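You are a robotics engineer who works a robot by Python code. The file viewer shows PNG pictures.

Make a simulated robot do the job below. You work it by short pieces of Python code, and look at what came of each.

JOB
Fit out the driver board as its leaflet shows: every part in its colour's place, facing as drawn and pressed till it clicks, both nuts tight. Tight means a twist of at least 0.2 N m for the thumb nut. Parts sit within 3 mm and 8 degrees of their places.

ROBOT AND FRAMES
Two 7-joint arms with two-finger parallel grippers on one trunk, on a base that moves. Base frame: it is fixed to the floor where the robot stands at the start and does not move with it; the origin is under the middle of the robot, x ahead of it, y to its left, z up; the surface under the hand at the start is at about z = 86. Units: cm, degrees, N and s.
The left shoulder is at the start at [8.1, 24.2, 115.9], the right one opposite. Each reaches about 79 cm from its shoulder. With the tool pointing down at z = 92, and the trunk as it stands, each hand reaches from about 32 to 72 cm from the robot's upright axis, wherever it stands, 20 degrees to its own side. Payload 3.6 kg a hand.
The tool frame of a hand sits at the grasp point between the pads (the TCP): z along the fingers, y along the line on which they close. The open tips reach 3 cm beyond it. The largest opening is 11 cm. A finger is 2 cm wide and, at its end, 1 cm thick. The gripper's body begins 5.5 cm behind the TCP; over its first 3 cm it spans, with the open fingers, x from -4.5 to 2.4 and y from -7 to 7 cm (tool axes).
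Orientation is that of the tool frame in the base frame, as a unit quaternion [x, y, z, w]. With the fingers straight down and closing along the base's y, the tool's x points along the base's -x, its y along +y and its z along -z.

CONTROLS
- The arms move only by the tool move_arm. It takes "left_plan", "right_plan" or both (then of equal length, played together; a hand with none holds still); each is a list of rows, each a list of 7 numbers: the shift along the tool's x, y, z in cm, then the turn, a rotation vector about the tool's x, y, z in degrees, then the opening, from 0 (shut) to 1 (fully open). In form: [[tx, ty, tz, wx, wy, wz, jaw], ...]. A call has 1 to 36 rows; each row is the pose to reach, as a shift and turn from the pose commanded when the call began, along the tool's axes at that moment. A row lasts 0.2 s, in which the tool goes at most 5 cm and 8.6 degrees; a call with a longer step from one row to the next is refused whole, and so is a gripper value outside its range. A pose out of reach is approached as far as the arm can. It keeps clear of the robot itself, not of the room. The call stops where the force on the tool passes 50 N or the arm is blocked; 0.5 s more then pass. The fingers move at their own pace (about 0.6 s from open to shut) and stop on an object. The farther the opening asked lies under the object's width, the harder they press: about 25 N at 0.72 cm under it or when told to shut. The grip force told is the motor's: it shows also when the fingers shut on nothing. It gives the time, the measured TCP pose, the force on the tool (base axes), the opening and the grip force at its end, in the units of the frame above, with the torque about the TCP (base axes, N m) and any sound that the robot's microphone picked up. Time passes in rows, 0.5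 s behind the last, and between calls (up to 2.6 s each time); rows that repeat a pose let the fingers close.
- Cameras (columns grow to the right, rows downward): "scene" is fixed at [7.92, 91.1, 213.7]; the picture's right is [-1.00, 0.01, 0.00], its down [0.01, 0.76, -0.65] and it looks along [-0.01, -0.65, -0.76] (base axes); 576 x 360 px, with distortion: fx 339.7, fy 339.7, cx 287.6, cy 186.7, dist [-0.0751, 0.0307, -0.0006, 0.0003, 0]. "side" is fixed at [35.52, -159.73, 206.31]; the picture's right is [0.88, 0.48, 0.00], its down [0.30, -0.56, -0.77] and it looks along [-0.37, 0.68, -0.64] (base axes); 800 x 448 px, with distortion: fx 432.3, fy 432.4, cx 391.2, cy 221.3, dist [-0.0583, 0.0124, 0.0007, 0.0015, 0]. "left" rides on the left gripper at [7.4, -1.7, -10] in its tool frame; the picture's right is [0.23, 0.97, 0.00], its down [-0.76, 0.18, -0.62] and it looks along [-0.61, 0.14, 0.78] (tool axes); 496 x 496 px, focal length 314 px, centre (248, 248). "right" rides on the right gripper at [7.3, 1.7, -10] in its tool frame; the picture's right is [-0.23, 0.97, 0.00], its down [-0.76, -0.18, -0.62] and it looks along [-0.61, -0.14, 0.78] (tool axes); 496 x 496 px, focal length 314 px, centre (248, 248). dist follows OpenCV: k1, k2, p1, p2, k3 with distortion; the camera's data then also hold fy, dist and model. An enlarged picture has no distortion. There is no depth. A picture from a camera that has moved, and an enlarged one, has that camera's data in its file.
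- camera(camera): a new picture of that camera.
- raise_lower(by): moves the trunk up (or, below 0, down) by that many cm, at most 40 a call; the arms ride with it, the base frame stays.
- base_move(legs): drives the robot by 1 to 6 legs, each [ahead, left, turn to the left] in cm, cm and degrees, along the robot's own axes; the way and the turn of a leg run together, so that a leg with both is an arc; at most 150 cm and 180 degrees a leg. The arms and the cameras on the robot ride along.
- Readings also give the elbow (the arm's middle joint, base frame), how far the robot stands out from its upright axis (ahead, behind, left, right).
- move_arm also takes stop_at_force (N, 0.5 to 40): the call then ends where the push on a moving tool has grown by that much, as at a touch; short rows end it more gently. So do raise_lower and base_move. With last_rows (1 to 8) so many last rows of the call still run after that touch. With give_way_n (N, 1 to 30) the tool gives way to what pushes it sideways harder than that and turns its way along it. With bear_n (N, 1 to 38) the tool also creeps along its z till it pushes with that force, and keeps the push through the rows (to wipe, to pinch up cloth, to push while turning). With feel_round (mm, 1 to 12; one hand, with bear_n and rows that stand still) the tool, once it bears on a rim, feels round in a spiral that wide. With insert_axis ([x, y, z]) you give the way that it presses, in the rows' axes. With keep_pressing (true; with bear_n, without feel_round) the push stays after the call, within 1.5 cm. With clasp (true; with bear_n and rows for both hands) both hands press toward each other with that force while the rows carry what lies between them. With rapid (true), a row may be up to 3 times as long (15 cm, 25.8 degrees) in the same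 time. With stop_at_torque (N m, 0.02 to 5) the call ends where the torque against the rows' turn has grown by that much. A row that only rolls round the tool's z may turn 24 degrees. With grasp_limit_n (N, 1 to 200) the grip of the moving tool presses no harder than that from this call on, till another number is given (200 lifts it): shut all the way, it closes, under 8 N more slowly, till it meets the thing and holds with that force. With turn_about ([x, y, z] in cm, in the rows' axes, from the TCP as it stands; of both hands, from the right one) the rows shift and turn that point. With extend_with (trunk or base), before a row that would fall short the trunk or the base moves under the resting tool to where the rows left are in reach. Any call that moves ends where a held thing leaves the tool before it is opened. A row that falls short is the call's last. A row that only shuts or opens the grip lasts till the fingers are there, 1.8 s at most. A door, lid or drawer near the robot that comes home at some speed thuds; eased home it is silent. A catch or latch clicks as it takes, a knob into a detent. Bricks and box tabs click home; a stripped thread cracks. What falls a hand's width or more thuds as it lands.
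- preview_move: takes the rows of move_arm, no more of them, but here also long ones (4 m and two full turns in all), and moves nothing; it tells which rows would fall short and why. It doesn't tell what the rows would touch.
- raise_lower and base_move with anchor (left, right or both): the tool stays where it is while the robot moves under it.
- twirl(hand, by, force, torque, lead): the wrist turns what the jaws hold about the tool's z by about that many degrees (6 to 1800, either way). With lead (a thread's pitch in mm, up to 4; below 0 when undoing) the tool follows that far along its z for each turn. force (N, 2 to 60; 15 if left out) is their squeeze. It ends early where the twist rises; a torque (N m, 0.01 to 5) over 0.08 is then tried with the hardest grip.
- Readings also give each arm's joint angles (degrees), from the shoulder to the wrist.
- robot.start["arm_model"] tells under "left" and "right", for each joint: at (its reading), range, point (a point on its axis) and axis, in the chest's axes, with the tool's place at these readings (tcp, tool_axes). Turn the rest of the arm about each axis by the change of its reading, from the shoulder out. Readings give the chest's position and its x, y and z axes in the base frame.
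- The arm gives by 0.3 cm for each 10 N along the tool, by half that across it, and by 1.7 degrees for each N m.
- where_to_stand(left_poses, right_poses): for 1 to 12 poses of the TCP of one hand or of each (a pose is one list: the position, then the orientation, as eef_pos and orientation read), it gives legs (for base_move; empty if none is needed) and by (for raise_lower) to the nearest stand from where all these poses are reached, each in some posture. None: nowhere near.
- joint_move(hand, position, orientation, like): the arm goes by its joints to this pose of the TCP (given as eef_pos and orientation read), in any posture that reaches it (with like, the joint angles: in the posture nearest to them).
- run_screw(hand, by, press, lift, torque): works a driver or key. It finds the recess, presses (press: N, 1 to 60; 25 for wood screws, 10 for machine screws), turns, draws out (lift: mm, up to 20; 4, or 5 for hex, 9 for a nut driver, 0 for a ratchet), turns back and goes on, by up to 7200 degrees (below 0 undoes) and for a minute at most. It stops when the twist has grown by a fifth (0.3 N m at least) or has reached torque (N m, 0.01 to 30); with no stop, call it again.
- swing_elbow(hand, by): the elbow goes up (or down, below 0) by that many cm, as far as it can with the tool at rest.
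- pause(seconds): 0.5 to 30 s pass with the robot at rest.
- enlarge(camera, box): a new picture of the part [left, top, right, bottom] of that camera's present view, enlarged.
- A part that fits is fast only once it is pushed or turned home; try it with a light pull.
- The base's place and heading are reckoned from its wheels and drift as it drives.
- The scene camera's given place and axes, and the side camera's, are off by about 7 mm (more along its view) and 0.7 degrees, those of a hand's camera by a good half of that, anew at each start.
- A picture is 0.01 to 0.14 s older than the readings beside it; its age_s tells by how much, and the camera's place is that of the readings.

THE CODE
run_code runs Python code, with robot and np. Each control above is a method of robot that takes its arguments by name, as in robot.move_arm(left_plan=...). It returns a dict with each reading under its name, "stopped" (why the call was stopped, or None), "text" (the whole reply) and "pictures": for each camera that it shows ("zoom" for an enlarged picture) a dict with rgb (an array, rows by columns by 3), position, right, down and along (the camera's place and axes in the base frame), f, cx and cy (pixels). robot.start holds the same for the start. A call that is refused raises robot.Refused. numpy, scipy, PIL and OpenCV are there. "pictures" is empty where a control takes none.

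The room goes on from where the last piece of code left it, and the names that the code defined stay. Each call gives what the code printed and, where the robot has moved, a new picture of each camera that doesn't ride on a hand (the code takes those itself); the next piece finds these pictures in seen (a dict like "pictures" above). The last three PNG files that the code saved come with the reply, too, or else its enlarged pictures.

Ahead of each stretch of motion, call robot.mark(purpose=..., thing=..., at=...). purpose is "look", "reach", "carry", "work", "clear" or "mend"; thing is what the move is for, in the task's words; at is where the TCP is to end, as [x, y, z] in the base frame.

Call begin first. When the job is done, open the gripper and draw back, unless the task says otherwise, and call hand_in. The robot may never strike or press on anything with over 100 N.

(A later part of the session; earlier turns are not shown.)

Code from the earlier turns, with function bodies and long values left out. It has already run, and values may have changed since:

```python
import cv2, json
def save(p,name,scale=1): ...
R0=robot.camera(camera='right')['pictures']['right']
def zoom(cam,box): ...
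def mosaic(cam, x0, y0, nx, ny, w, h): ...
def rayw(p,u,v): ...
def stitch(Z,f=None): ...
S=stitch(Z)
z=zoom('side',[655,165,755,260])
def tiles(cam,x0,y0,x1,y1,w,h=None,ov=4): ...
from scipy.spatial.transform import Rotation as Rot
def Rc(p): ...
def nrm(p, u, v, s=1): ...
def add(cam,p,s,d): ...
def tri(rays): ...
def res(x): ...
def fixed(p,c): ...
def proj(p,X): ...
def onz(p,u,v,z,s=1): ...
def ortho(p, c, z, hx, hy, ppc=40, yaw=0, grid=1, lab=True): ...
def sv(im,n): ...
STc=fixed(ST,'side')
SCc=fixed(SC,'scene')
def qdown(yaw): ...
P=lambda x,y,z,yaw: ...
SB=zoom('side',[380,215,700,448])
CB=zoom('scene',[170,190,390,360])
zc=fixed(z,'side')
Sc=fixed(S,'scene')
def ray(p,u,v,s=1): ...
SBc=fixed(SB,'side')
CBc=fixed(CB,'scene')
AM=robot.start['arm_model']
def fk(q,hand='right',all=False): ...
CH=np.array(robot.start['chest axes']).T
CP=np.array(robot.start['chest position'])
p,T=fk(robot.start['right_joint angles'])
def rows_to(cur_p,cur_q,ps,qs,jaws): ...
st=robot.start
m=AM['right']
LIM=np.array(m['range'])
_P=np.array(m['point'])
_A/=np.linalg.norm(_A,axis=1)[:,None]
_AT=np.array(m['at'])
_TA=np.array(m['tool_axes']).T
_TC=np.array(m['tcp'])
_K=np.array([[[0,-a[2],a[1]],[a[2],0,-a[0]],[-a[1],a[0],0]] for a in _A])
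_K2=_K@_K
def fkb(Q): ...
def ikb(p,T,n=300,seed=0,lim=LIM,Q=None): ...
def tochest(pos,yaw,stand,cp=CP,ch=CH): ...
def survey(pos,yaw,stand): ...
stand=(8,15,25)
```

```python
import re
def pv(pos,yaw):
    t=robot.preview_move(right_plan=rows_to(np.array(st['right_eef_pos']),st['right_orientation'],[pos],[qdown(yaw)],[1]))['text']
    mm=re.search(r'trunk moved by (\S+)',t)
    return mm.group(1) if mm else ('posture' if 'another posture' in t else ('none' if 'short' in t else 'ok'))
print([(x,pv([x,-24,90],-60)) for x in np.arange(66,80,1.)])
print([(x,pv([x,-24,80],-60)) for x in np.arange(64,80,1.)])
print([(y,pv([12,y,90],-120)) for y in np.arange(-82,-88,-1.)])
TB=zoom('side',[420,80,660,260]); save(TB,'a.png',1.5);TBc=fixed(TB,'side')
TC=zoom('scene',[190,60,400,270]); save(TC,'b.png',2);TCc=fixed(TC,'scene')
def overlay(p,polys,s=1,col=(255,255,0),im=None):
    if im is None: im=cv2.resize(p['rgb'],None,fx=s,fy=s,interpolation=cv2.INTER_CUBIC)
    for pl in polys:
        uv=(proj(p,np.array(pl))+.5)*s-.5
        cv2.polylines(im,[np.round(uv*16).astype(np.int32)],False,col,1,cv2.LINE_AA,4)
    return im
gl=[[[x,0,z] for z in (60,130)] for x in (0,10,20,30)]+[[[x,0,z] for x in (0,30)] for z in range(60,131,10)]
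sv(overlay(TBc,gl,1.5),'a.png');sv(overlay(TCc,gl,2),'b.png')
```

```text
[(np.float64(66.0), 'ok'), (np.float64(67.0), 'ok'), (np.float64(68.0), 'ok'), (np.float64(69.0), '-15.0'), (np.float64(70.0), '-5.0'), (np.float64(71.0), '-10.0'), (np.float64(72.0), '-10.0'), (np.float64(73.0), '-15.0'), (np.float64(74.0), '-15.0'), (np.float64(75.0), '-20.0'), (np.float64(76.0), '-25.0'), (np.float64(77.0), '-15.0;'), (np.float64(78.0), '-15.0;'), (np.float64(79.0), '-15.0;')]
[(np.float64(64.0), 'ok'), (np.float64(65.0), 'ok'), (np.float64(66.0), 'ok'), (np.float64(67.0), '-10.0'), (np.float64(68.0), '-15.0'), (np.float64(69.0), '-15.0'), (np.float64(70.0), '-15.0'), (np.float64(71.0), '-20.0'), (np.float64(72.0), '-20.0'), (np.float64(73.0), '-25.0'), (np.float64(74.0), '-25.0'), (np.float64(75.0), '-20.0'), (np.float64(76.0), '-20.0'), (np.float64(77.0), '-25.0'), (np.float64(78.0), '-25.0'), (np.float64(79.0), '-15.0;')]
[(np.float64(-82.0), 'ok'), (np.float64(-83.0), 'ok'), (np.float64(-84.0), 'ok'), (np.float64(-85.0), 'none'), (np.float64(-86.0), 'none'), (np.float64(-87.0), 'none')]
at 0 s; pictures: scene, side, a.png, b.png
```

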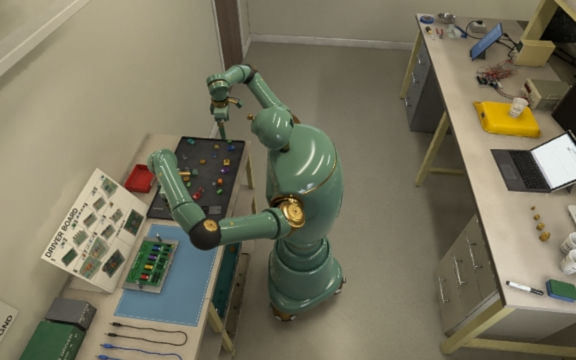

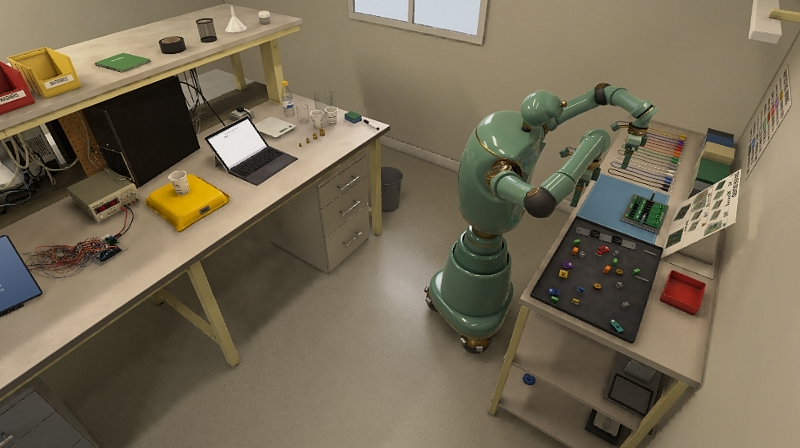

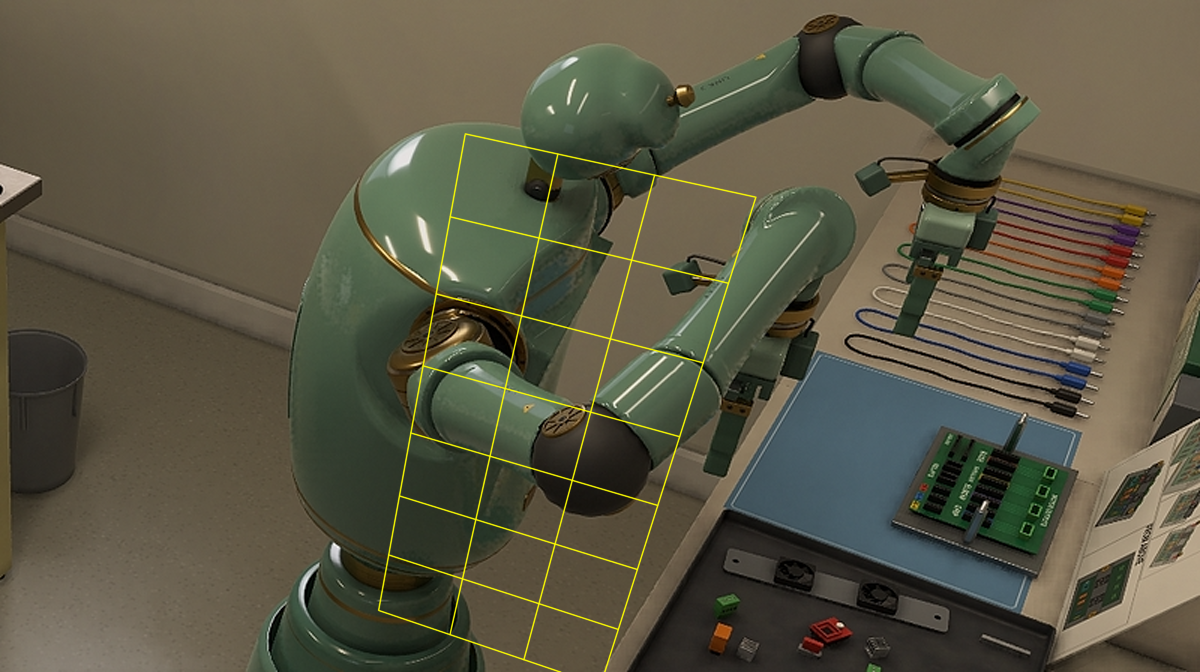

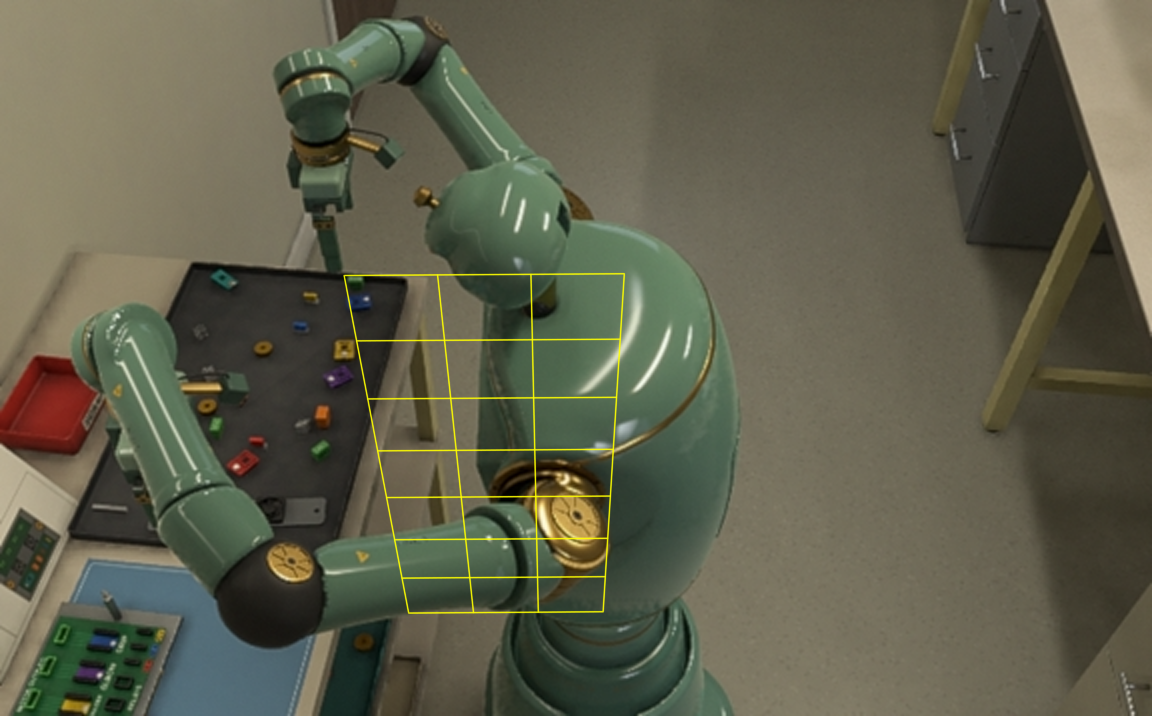

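```python
def virt(pos,yaw,stand,dz=0,dx=0):
    Rb=Rot.from_euler('z',stand[2],degrees=True)
    p=Rb.inv().apply(np.array(pos,float)-[stand[0],stand[1],0])+[-dx,0,dz]
    return p,yaw-stand[2]
def pvseq(seq,stand,dz=5,dx=1.7):
    ps=[np.array(st['right_eef_pos'])];ys=[0]
    for pos,yaw in seq:
        p,y=virt(pos,yaw,stand,dz,dx);n=int(abs(y-ys[-1])//100)+1;p0,y0=ps[-1],ys[-1]
        for k in range(1,n+1): ps.append(p0+(p-p0)*k/n);ys.append(y0+(y-y0)*k/n)
    return robot.preview_move(right_plan=rows_to(ps[0],st['right_orientation'],ps[1:],[qdown(y) for y in ys[1:]],[1]*(len(ps)-1)))['text']
stand=(9.5,19.7,15)
H=((55,5,99),-98);T1=((71,32.4,92),-98);T1h=((71,32.4,98),-98)
tests=dict(G2=((56,-14.7,89.5),-92),G3=((64,-16.6,89.5),-130),G4=((39.2,-45.3,89.5),-180),G4b=((39.2,-45.3,89.5),-90),
 red=((51.2,-9,89),-215),pur=((39.5,-25,89),-235),yel=((39.2,-30.5,89),-177),blu=((38,-41,89),-76),ctl=((60,-46,89),-40),ctl2=((60,-46,89),-220),
 rel=((41,-16.3,90),-90),rel2=((41,-16.3,90),-180),hs=((43.7,-15.7,89),-95),bar=((50.6,-1,88.5),-180))
for k,(pos,yaw) in tests.items():
    up=(pos[0],pos[1],pos[2]+7)
    print(k,pvseq([H,T1h,T1,T1h,H,(up,yaw),(pos,yaw),(up,yaw),H,T1h,T1],stand)[:330])
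```

```text
G2 every row is in reach
G3 every row is in reach
G4 right hand would fall short: row 7, 8, 9, 10, 11, 12 (row 7: joint 7 at its end (1 is at the shoulder); short by 32.9 cm and 173.0 degrees; another posture of the arm reaches the last pose; with extend_with the robot looks for a place from which the rows are in reach)
G4b every row is in reach
red right hand would fall short: row 8, 9, 10, 11 (row 8: joint 7 at its end (1 is at the shoulder); short by 3.2 cm and 130.0 degrees; another posture of the arm reaches the last pose; with extend_with the robot looks for a place from which the rows are in reach)
pur right hand would fall short: row 7, 8, 9, 10, 11, 12 (row 7: joint 3, 7 at its end (1 is at the shoulder); short by 9.4 cm and 161.0 degrees; another posture of the arm reaches the last pose; with extend_with the robot looks for a place from which the rows are in reach)
yel right hand would fall short: row 7, 8, 9, 10, 11, 12 (row 7: joint 7 at its end (1 is at the shoulder); short by 23.0 cm and 165.0 degrees; another posture of the arm reaches the last pose; with extend_with the robot looks for a place from which the rows are in reach)
blu every row is in reach
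ctl right hand would fall short: row 7, 8, 9, 10, 11, 12 (row 7: joint 7 at its end (1 is at the shoulder); short by 7.1 cm and 8.0 degrees; another posture of the arm reaches the last pose; with extend_with the robot looks for a place from which the rows are in reach)
ctl2 right hand would fall short: row 8, 9, 10, 11, 13, 14 (row 8: joint 7 at its end (1 is at the shoulder); short by 14.8 cm and 171.0 degrees; another posture of the arm reaches the last pose; with extend_with the robot looks for a place from which the rows are in reach)
rel right hand would fall short: row 7, 8, 9, 10 (row 7: joint 4 at its end (1 is at the shoulder); short by 12.8 cm and 4.0 degrees; another posture of the arm reaches the last pose; with extend_with the robot looks for a place from which the rows are in reach)
rel2 right hand would fall short: row 7, 8, 9, 10 (row 7: joint 4, 7 at its end (1 is at the shoulder); short by 14.6 cm and 159.0 degrees; another posture of the arm reaches the last pose; with extend_with the robot looks for a place from which the rows are in reach)
hs right hand would fall short: row 7, 8, 9, 10 (row 7: joint 4 at its end (1 is at the shoulder); short by 7.2 cm and 1.0 degrees; another posture of the arm reaches the last pose; with extend_with the robot looks for a place from which the rows are in reach)
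bar right hand would fall short: row 7, 8, 9, 10 (row 7: joint 3, 7 at its end (1 is at the shoulder); short by 4.1 cm and 138.0 degrees; another posture of the arm reaches the last pose; with extend_with the robot looks for a place from which the rows are in reach)
at 0 s; pictures: scene, side
```

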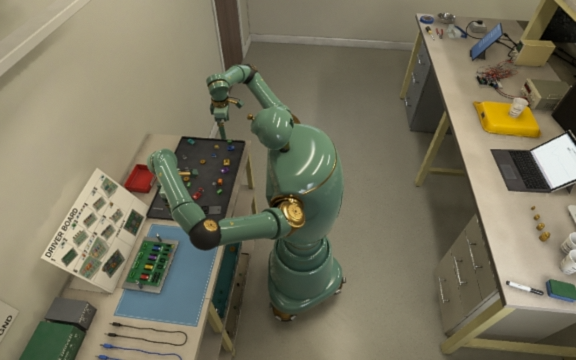

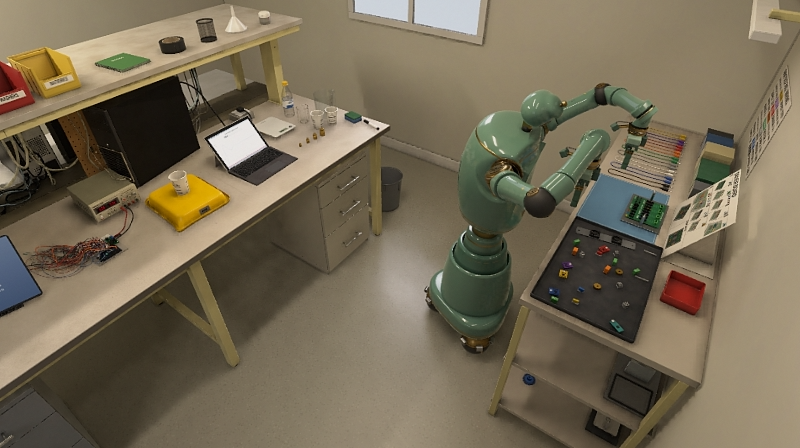

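```python
def rows_yaw(p0,y0,ps,ys,js):
    R0=Rot.from_quat(qdown(y0))
    return [list(map(float,np.r_[R0.inv().apply(np.array(p)-p0),0,0,-(y-y0),j])) for p,y,j in zip(ps,ys,js)]
def pvseq(seq,stand,dz=0,dx=0):
    v=[virt(p,y,stand,dz,dx) for p,y in seq]
    return robot.preview_move(right_plan=rows_yaw(np.array(st['right_eef_pos']),0,[a for a,b in v],[b for a,b in v],[1]*len(v)))['text']
stand=(10.3,26.5,12)
H=((55,5,99),-98)
for k,(pos,yaw) in tests.items():
    up=(pos[0],pos[1],pos[2]+7);ye=-278 if k=='ctl2' else -98
    s_=(10.3-1,18.5,12) if 'ctl' in k else stand
    print(k,pvseq([H,T1h,H,(up,yaw),(pos,yaw),(up,yaw),(H[0],(yaw+ye)/2),((61,33,92),ye)],s_)[:230])
print(pvseq([((40.6,-10.2,96),-133),((40.6,-10.2,89.5),-133)],(0,0,0)))
z1=tiles('right',100,195,183,290,83);z2=tiles('right',345,145,470,280,83)
save(z1,'a.png',1.5);save(z2,'b.png',1.2);print(z1['cx'],z1['cy'],z2['cx'],z2['cy'])
```

```text
G2 every row is in reach
G3 every row is in reach
G4 every row is in reach
G4b every row is in reach
red every row is in reach
pur every row is in reach
yel every row is in reach
blu every row is in reach
ctl right hand would fall short: row 2, 4, 5, 6, 7 (row 2: the arm is stretched; short by 0.3 cm and 0.0 degrees; another posture of the arm reaches the last pose; with extend_with the robot looks for a place from which the rows are i
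ctl2 right hand would fall short: row 2 (row 2: the arm is stretched; short by 0.3 cm and 0.0 degrees; another posture of the arm reaches the last pose; with extend_with the robot looks for a place from which the rows are in reach)
rel every row is in reach
rel2 every row is in reach
hs every row is in reach
bar every row is in reach
every row is in reach
884.4 316.7 -579.7 615.5
at 0 s; pictures: scene, side, a.png, b.png
```

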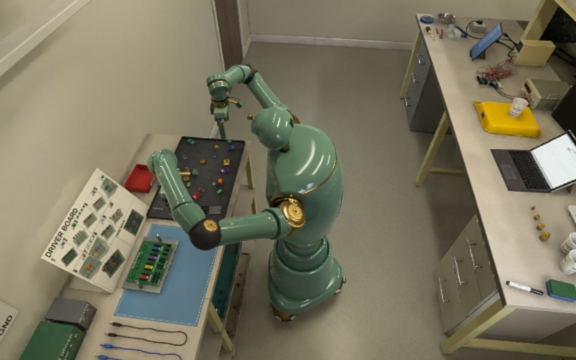

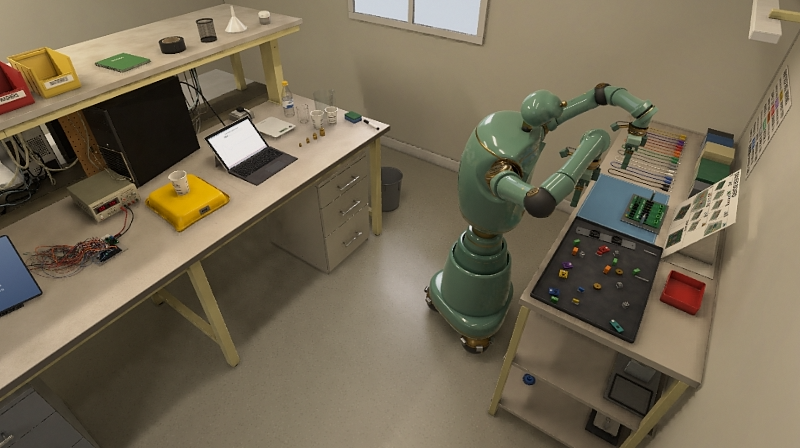

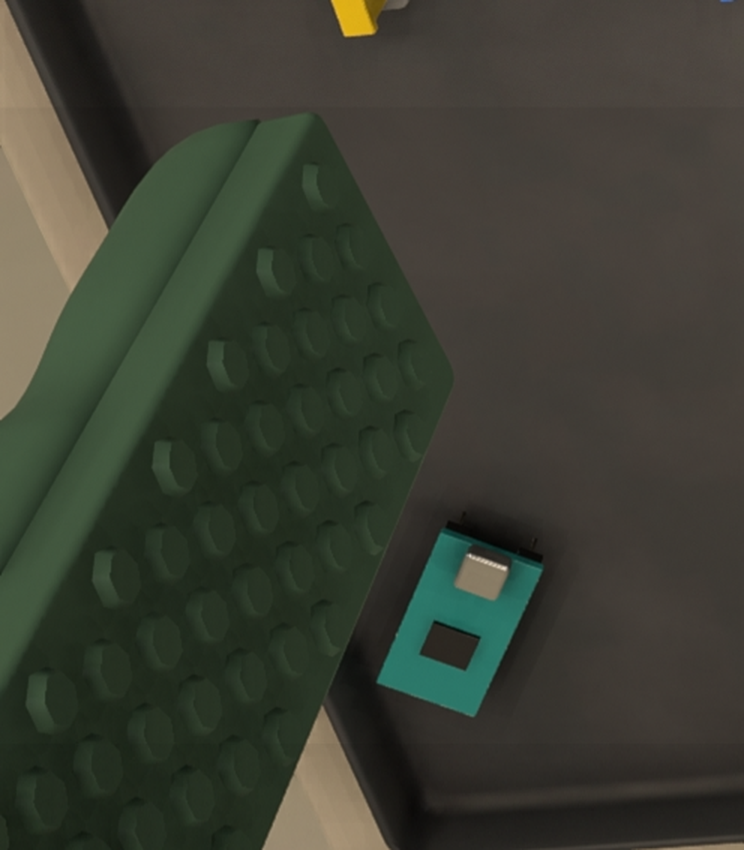

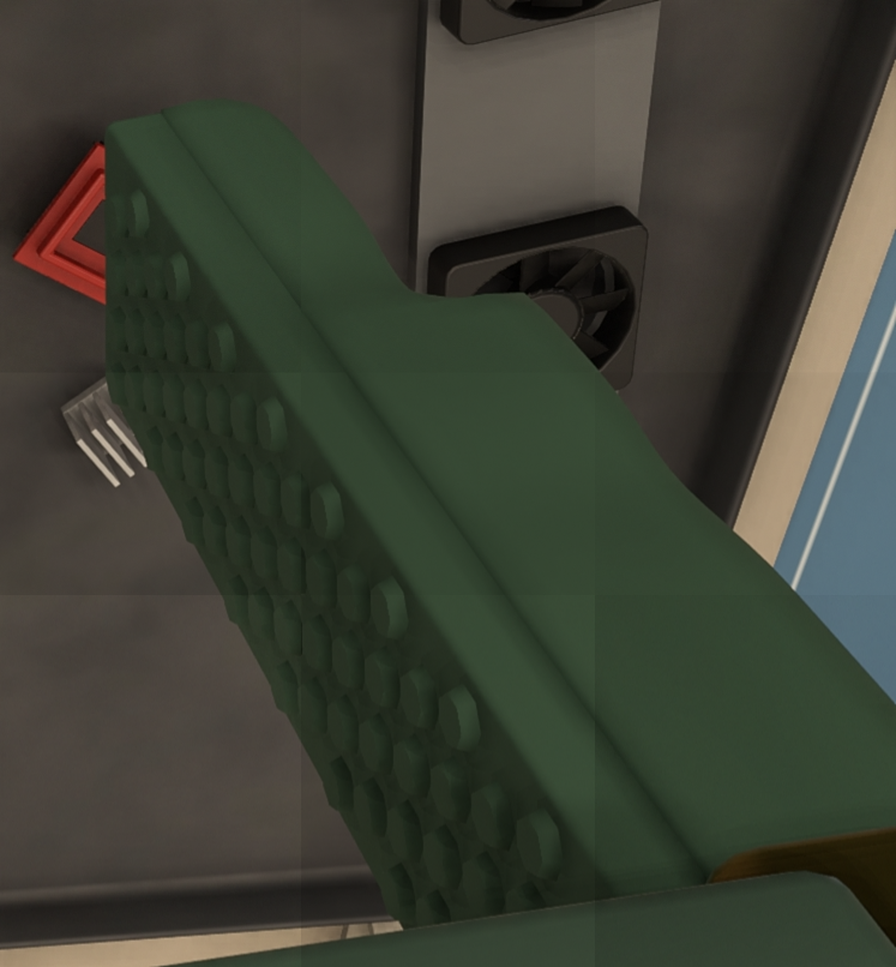

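```python
def totool(p,pos,quat):
    Rt=Rot.from_quat(quat).as_matrix();q=dict(p);R=Rt.T@Rc(p)
    q.update(position=Rt.T@(np.asarray(p['position'])-pos),right=R[:,0],down=R[:,1],along=R[:,2]);return q
def onplane(p,u,v,ax,val,s=1):
    d=Rc(p)@np.r_[nrm(p,u,v,s),1];return p['position']+d*(val-p['position'][ax])/d[ax]
t1=totool(z1,st['right_eef_pos'],st['right_orientation']);t2=totool(z2,st['right_eef_pos'],st['right_orientation'])
print(t1['position'],Rc(t1))
print(onplane(t1,317,113,1,-5.55,1.5),onplane(t1,455,378,1,-5.55,1.5),onplane(t2,106,124,1,5.55,1.2),onplane(t2,107,385,1,5.55,1.2))
print([onplane(t2,u,v,0,1.1,1.2) for u,v in ((106,124),(160,111),(230,100),(280,122),(410,290),(524,293),(680,480),(890,700))])
def zoomat(cam,X,w=83,base=None):
    b=base or robot.camera(camera=cam)['pictures'][cam]
    u,v=proj(b,X);Hh,Ww=b['rgb'].shape[:2];h=int(round(w*Hh/Ww))
    x0=int(np.clip(u-w/2,0,Ww-w));y0=int(np.clip(v-h/2,0,Hh-h))
    return zoom(cam,[x0,y0,x0+w,y0+h])
T6=tiles('right',60,50,470,300,83)
def crop(p,X,r,s=2):
    u,v=proj(p,X);x0=int(max(0,u-r));y0=int(max(0,v-r));q=dict(p)
    q.update(rgb=np.ascontiguousarray(p['rgb'][y0:y0+2*r,x0:x0+2*r]),cx=p['cx']-x0,cy=p['cy']-y0);return q
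def grid(ims,nc):
    h=max(i.shape[0] for i in ims);w=max(i.shape[1] for i in ims);nr=-(-len(ims)//nc)
    out=np.zeros((nr*h,nc*w,3),np.uint8)
    for k,i in enumerate(ims): out[k//nc*h:k//nc*h+i.shape[0],k%nc*w:k%nc*w+i.shape[1]]=i
    return out
T6c=fixed(T6,'right')
cs=[crop(p,X,80) for X in ([40.5,-10.3,87],[56,-14.7,87]) for p in (T6c,STc,SCc)]
sv(grid([cv2.resize(c['rgb'],None,fx=3,fy=3,interpolation=cv2.INTER_CUBIC) for c in cs],3),'a.png')
```

```text
[ 7.14  1.9  -9.86] [[-0.227 -0.763 -0.606]
 [ 0.974 -0.177 -0.141]
 [ 0.    -0.622  0.783]]
[ 0.354 -5.55   3.881] [-1.543 -5.55   3.859] [0.26  5.55  3.845] [-1.716  5.55   3.9  ]
[array([1.1  , 5.104, 2.172]), array([1.1  , 5.405, 2.191]), array([1.1  , 5.77 , 2.146]), array([1.1  , 5.915, 1.769]), array([ 1.1  ,  5.877, -0.167]), array([ 1.1  ,  6.304, -0.385]), array([ 1.1  ,  6.259, -2.   ]), array([ 1.1  ,  6.295, -3.487])]
at 0 s; pictures: a.png
```

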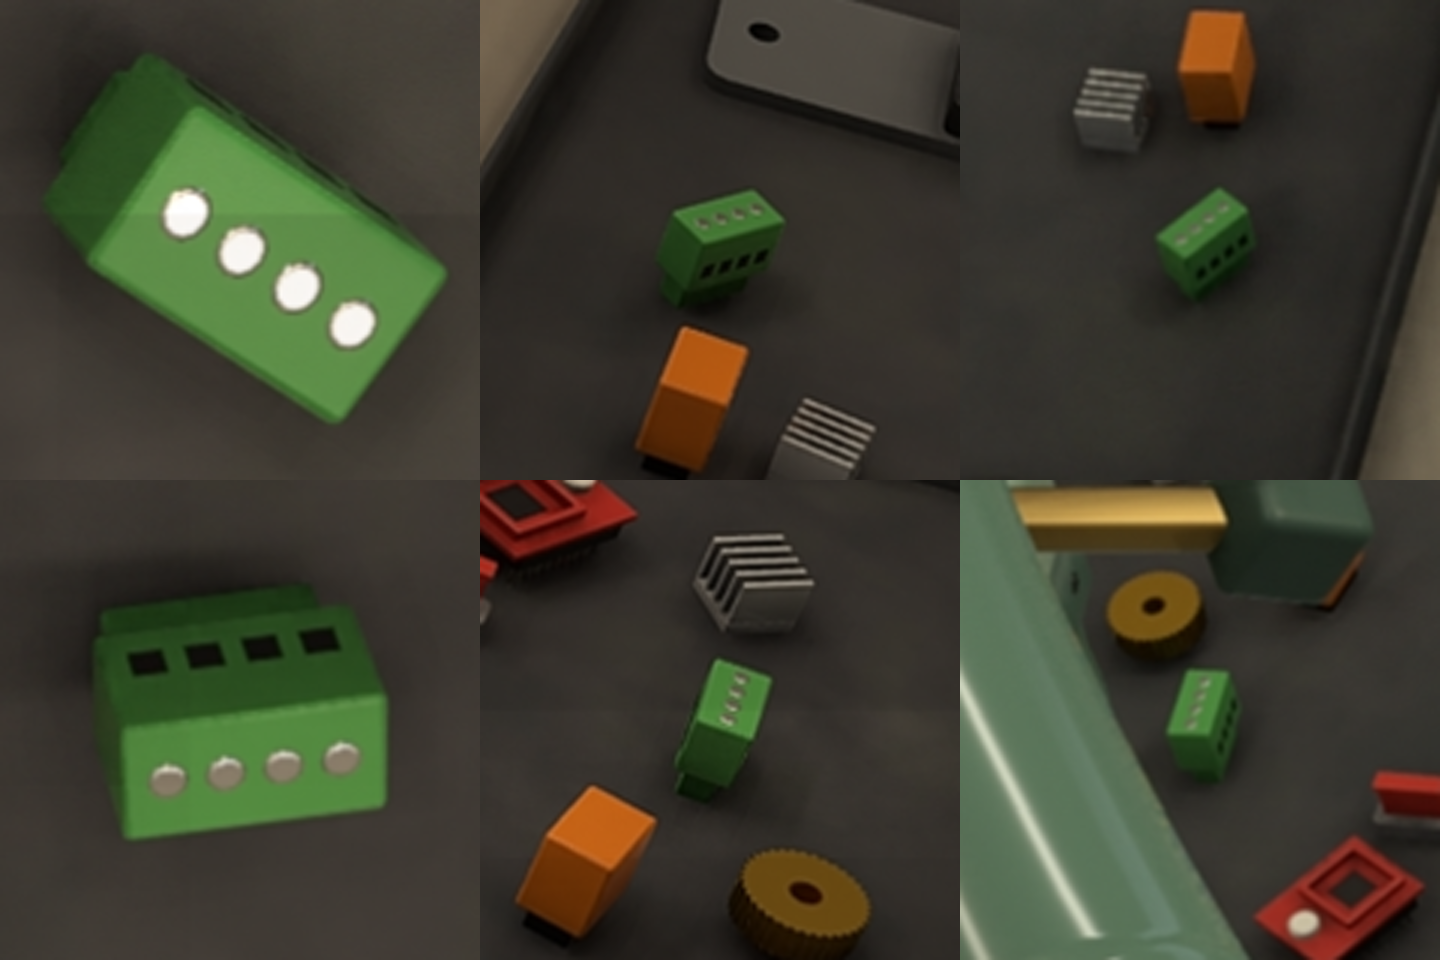

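```python
class G: pass
g=G();g.r=st;g.yaw=0.;g.log=[]
def yaw_of(q,near):
    x=Rot.from_quat(q).as_matrix()[:,0];y=np.degrees(np.arctan2(-x[1],-x[0]))
    return y+360*np.round((near-y)/360)
def upd(r,near=None):
    g.r=r;g.yaw=yaw_of(r['right_orientation'],g.yaw if near is None else near);g.log.append({k:v for k,v in r.items() if k!='pictures'})
    return r
def cur(): return np.array(g.r['right_eef_pos'],float)
def brief(r):
    ex=[l for l in r['text'].split('\n') if not re.match(r'(left_|right_|t:|trunk|robot x|stands|chest)',l)]
    print('t',r['t'],'pos',r['right_eef_pos'],'yaw %.2f'%g.yaw,'F',r['right_ft_force'],'M',r['right_moment'],'w',r['right_width'],'grip',r['right_finger_force'],'j',np.round(r['right_joint angles']).astype(int).tolist(),'elb',r['right_elbow'],'stop',r['stopped'],ex)
def path(wps,vmax=4.2,wmax=8.0,nmin=3,cut=3):
    W=np.array(wps,float)  # x y z yaw jaw
    for _ in range(cut if len(W)>2 else 0):
        N=[W[0]]
        for i in range(1,len(W)-1):
            for nb in (W[i-1],W[i+1]):
                d=np.linalg.norm((nb-W[i])[:3]);N.append(W[i]+(nb-W[i])*min(.25,2.5/max(d,1e-6)))
        W=np.array(N+[W[-1]])
    c=np.maximum(np.maximum(np.linalg.norm(np.diff(W[:,:3],axis=0),axis=1)/vmax,abs(np.diff(W[:,3]))/wmax),1e-6)
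    s=np.r_[0,np.cumsum(c)];Lc=s[-1]
    n=max(nmin,int(np.ceil(Lc+2.1)))
    w=np.array([min(1,(k+1)/3+.05,(n-k)/3-.08) for k in range(n)]);w=w/w.sum()*Lc
    while w.max()>1.03:
        n+=1;w=np.array([min(1,(k+1)/3+.05,(n-k)/3-.08) for k in range(n)]);w=w/w.sum()*Lc
    return np.stack([np.interp(np.cumsum(w),s,W[:,j]) for j in range(5)],1)
def mkrows(Pth,level=True):
    R0=Rot.from_quat(g.r['right_orientation']);p0=cur();out=[]
    tilt=np.degrees((R0.inv()*Rot.from_quat(qdown(g.yaw))).as_rotvec()) if level else np.zeros(3)
    for k,w in enumerate(Pth):
        rv=np.array([0,0,-(w[3]-g.yaw)])
        if level and np.linalg.norm(tilt)>.3 and abs(rv[2])<170:
            rv=np.degrees((Rot.from_rotvec(np.radians(tilt)*min(1,(k+1)/3))*Rot.from_rotvec(np.radians(rv))).as_rotvec())
        out.append(list(map(float,np.r_[R0.inv().apply(w[:3]-p0),rv,np.clip(w[4],0,1)])))
    return out
g.jaw=1.
def plan(wps,**k): return path([np.r_[cur(),g.yaw,g.jaw]]+[np.r_[w[0],w[1],w[2]] for w in wps],**k)
def go(wps,left=None,dry=False,pk={},**k):
    Pth=plan(wps,**pk);rows=mkrows(Pth)
    t=robot.preview_move(right_plan=rows,**({'left_plan':left(len(rows))} if left else {}))['text']
    if dry or 'every row is in reach' not in t: print(len(rows),'rows;',t);return None
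    r=robot.move_arm(right_plan=rows,**({'left_plan':left(len(rows))} if left else {}),**k)
    g.jaw=float(Pth[-1][4]);upd(r,Pth[-1][3]);brief(r);return r
def leftplan(pos,Rt,jaw=1):
    def f(n):
        R0=Rot.from_quat(g.r['left_orientation']);d=R0.inv().apply(np.array(pos)-g.r['left_eef_pos']);rv=np.degrees((R0.inv()*Rt).as_rotvec())
        return [list(map(float,np.r_[d*s,rv*s,jaw])) for s in (.5-.5*np.cos(np.pi*np.arange(1,n+1)/n))]
    return f
for az in (-80,-70,-60):
  for pos in ((44.8,19.6,104),(47,26,105)):
    RL=Rot.from_euler('z',az,degrees=True)*Rot.from_euler('y',-30,degrees=True)*Rot.from_quat([0,1,0,0])
    print(az,pos,RL.as_matrix()[:,2]);go([((40.5,-10.3,95.5),-133,.3)],left=leftplan(pos,RL),dry=True)
```

```text
-80 (44.8, 19.6, 104) [ 0.087 -0.492 -0.866]
19 rows; every row is in reach
-80 (47, 26, 105) [ 0.087 -0.492 -0.866]
19 rows; every row is in reach
-70 (44.8, 19.6, 104) [ 0.171 -0.47  -0.866]
19 rows; every row is in reach
-70 (47, 26, 105) [ 0.171 -0.47  -0.866]
19 rows; every row is in reach
-60 (44.8, 19.6, 104) [ 0.25  -0.433 -0.866]
19 rows; every row is in reach
-60 (47, 26, 105) [ 0.25  -0.433 -0.866]
19 rows; every row is in reach
at 0 s; pictures: scene, side
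```

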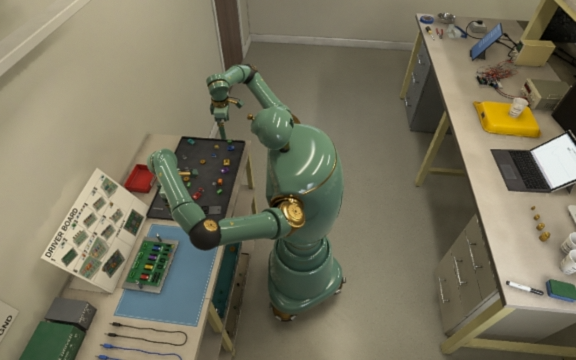

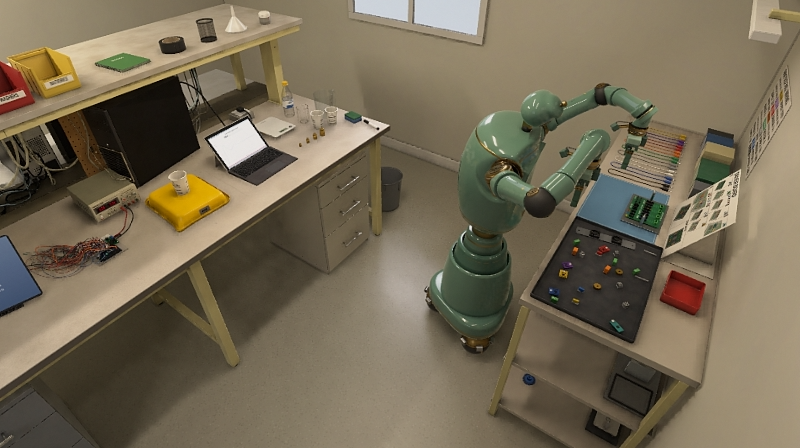

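```python
RL=Rot.from_euler('z',-76,degrees=True)*Rot.from_euler('y',-30,degrees=True)*Rot.from_quat([0,1,0,0])
robot.mark(purpose='reach',thing='first green terminal block',at=[40.5,-10.3,95.5])
r=go([((40.5,-10.3,95.5),-133,.28)],left=leftplan((47,24,105),RL))
print(r['text']); print(r['pictures'].keys())
def shot(cam='right'):
    r=robot.camera(camera=cam);return r['pictures'][cam]
R1=shot();save(R1,'a.png',2)
print(totool(R1,r['right_eef_pos'],r['right_orientation'])['position'],Rc(totool(R1,r['right_eef_pos'],r['right_orientation'])))
V1=tiles('right',0,0,496,290,124);save(V1,'b.png',.8);print(V1['f'],V1['cx'],V1['cy'])
```

```text
t 4.7 pos [40.66, -10.02, 95.62] yaw -133.23 F [-0.2, -0.3, -0.6] M [-0.04, -0.01, -0.01] w 3.03 grip 0.0 j [84, 31, -75, 120, -144, 128, -7] elb [35.25, -38.13, 109.19] stop None ["left joints allow a turn about the tool's z of: [220.0, -180.0]", "right joints allow a turn about the tool's z of: [190.0, -180.0]"]
t: 4.7
left_eef_pos: [46.89, 23.8, 105.22]
left_orientation: [0.596, 0.761, -0.158, 0.203]
left_ft_force: [-0.9, -0.3, 0.9]
left_moment: [0.03, -0.04, -0.01]
left_width: 11.01
left_finger_force: 0.2
left_joint angles: [87.3, 65.1, -64.1, 113.2, 133.6, -94.7, 0.1]
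left_elbow: [23.17, 51.57, 113.91]
right_eef_pos: [40.66, -10.02, 95.62]
right_orientation: [0.918, 0.397, 0.001, 0.001]
right_ft_force: [-0.2, -0.3, -0.6]
right_moment: [-0.04, -0.01, -0.01]
right_width: 3.03
right_finger_force: 0.0
right_joint angles: [84.1, 31.4, -75.4, 119.6, -144.5, 127.7, -6.9]
right_elbow: [35.25, -38.13, 109.19]
left joints allow a turn about the tool's z of: [220.0, -180.0]
right joints allow a turn about the tool's z of: [190.0, -180.0]
trunk travel left (down, up): [-27.5, 48.8]
robot x, y, heading: [0.16, 0.16, 0.1]
stands out: [53.9, 27.0, 58.7, 44.6]
chest position: [6.15, -0.03, 116.21]
chest axes: [[0.9854, 0.0, -0.1702], [0.0, 1.0, -0.0001], [0.1702, 0.0001, 0.9854]]
dict_keys([])
[ 7.316  1.681 -9.848] [[-0.226 -0.761 -0.608]
 [ 0.974 -0.178 -0.14 ]
 [-0.002 -0.624  0.781]]
1256.1 992.0 992.0
at 5 s; pictures: scene, side, a.png, b.png
```

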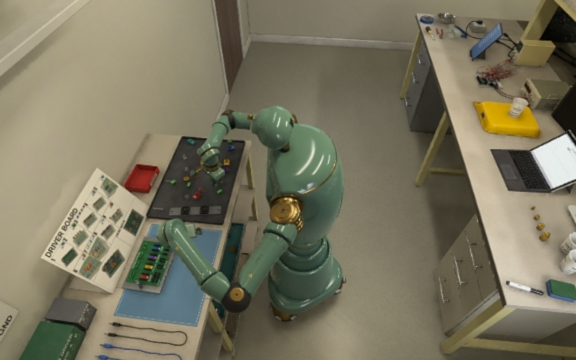

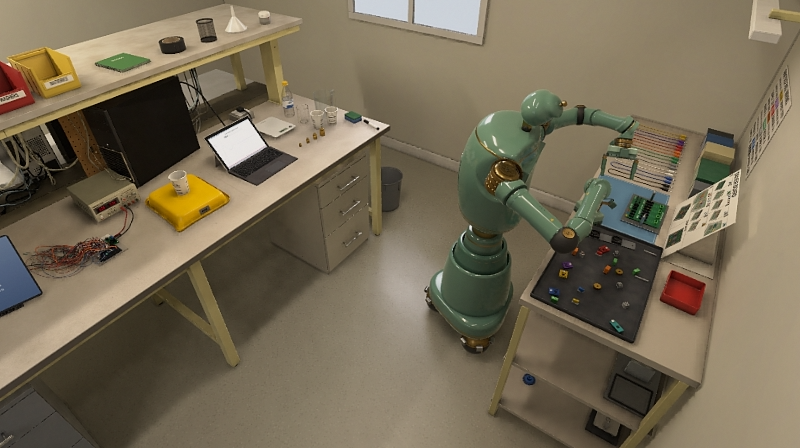

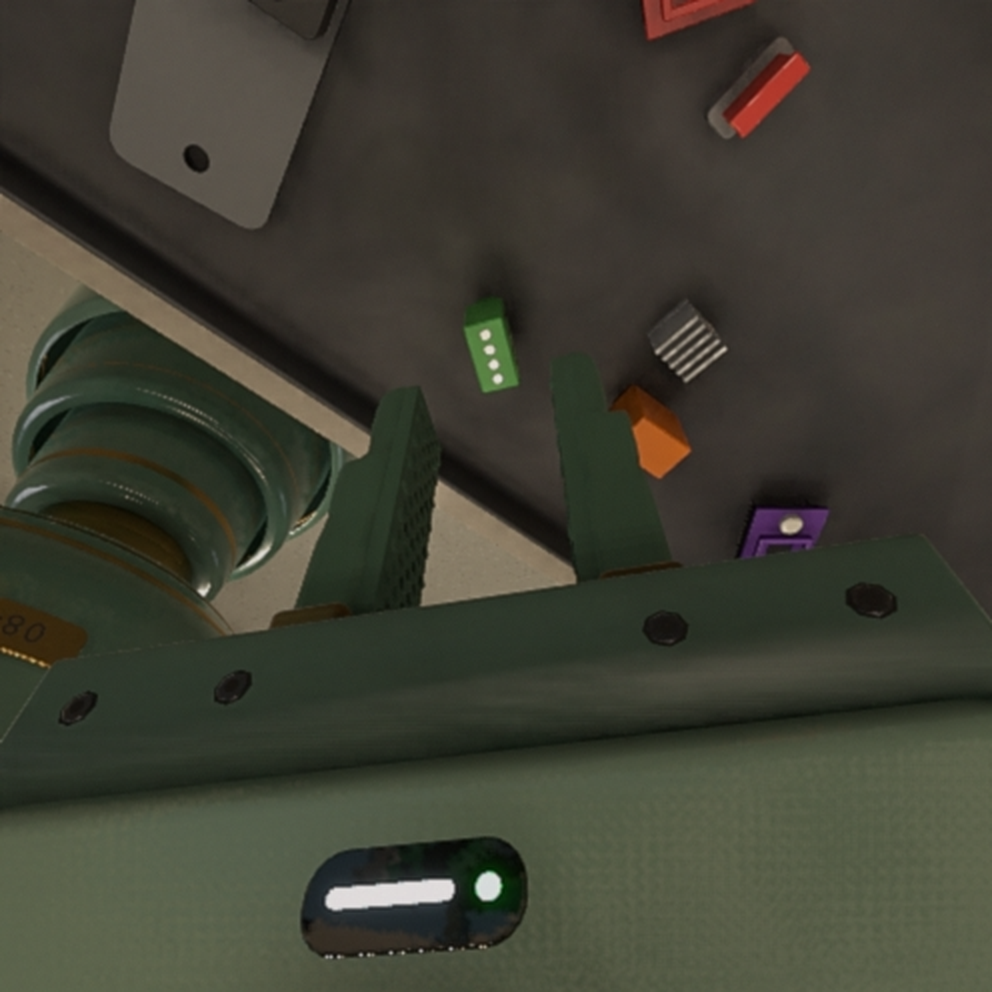

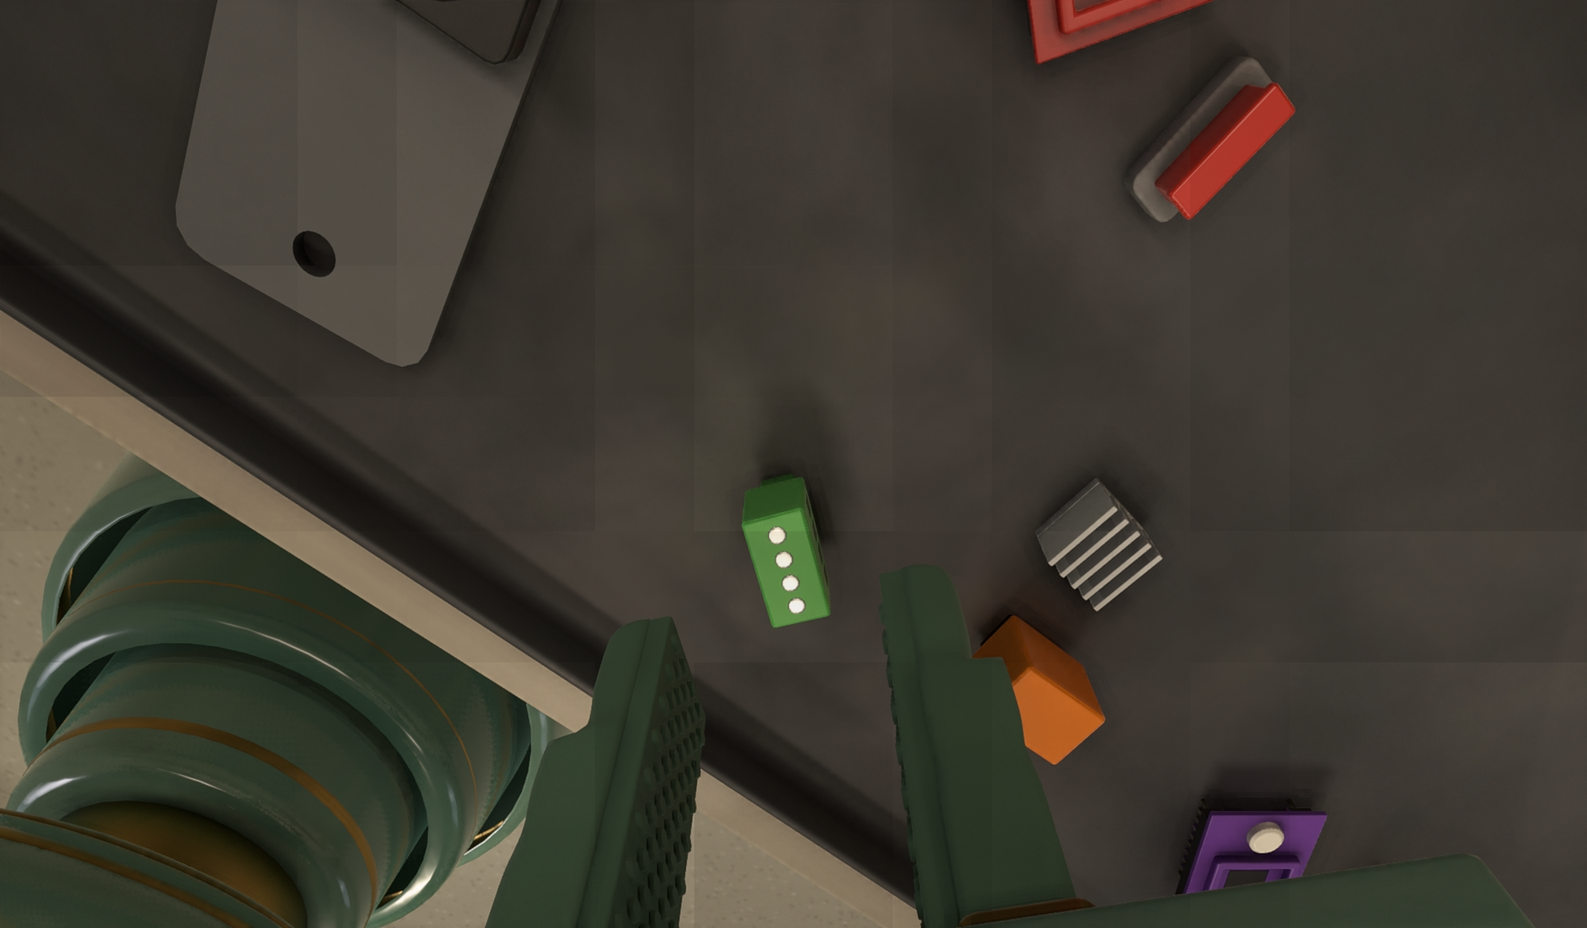

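```python
rc=robot.camera(camera='right');print(rc.keys());print(rc['text'][:600])
p=rc['pictures']['right'];print(p['position'],R1['position'],V1['position'],p['along'],R1['along'])
def fkw(r):
    ch=np.array(r['chest axes']).T;p,T=fk(r['right_joint angles']);return np.array(r['chest position'])+ch@p
print(fkw(st),st['right_eef_pos'],R0['position'],T6['position'],fkw(r),r['right_eef_pos'])
print(st['pictures'].keys())
V6=tiles('right',165,130,400,260,83);save(V6,'a.png',1.1);print(V6['f'],V6['cx'],V6['cy'])
cs=[crop(T6c,X,110) for X in ([43.7,-15.7,87],[41,-16.3,87.5],[49.7,-12.4,87],[39.8,-24.6,87],[40,-.6,86],[40.5,-10.3,87.5])]
sv(grid([cv2.resize(c['rgb'],None,fx=2,fy=2,interpolation=cv2.INTER_CUBIC) for c in cs],3),'b.png');cs0=cs
```

```text
dict_keys(['stopped', 'text', 'taken', 'pictures'])
taken
[ 46.87  -5.83 105.48] [ 46.87  -5.83 105.48] [ 46.87  -5.83 105.48] [-0.516 -0.348 -0.782] [-0.516 -0.348 -0.782]
[ 34.572 -22.166 119.799] [34.51, -22.38, 119.72] [ 27.37 -20.48 129.58] [ 27.37 -20.48 129.58] [ 40.453 -10.125  95.527] [40.66, -10.02, 95.62]
dict_keys(['scene', 'right', 'left', 'side'])
1876.6 496.00000000000006 705.2
at 5 s; pictures: a.png, b.png
```

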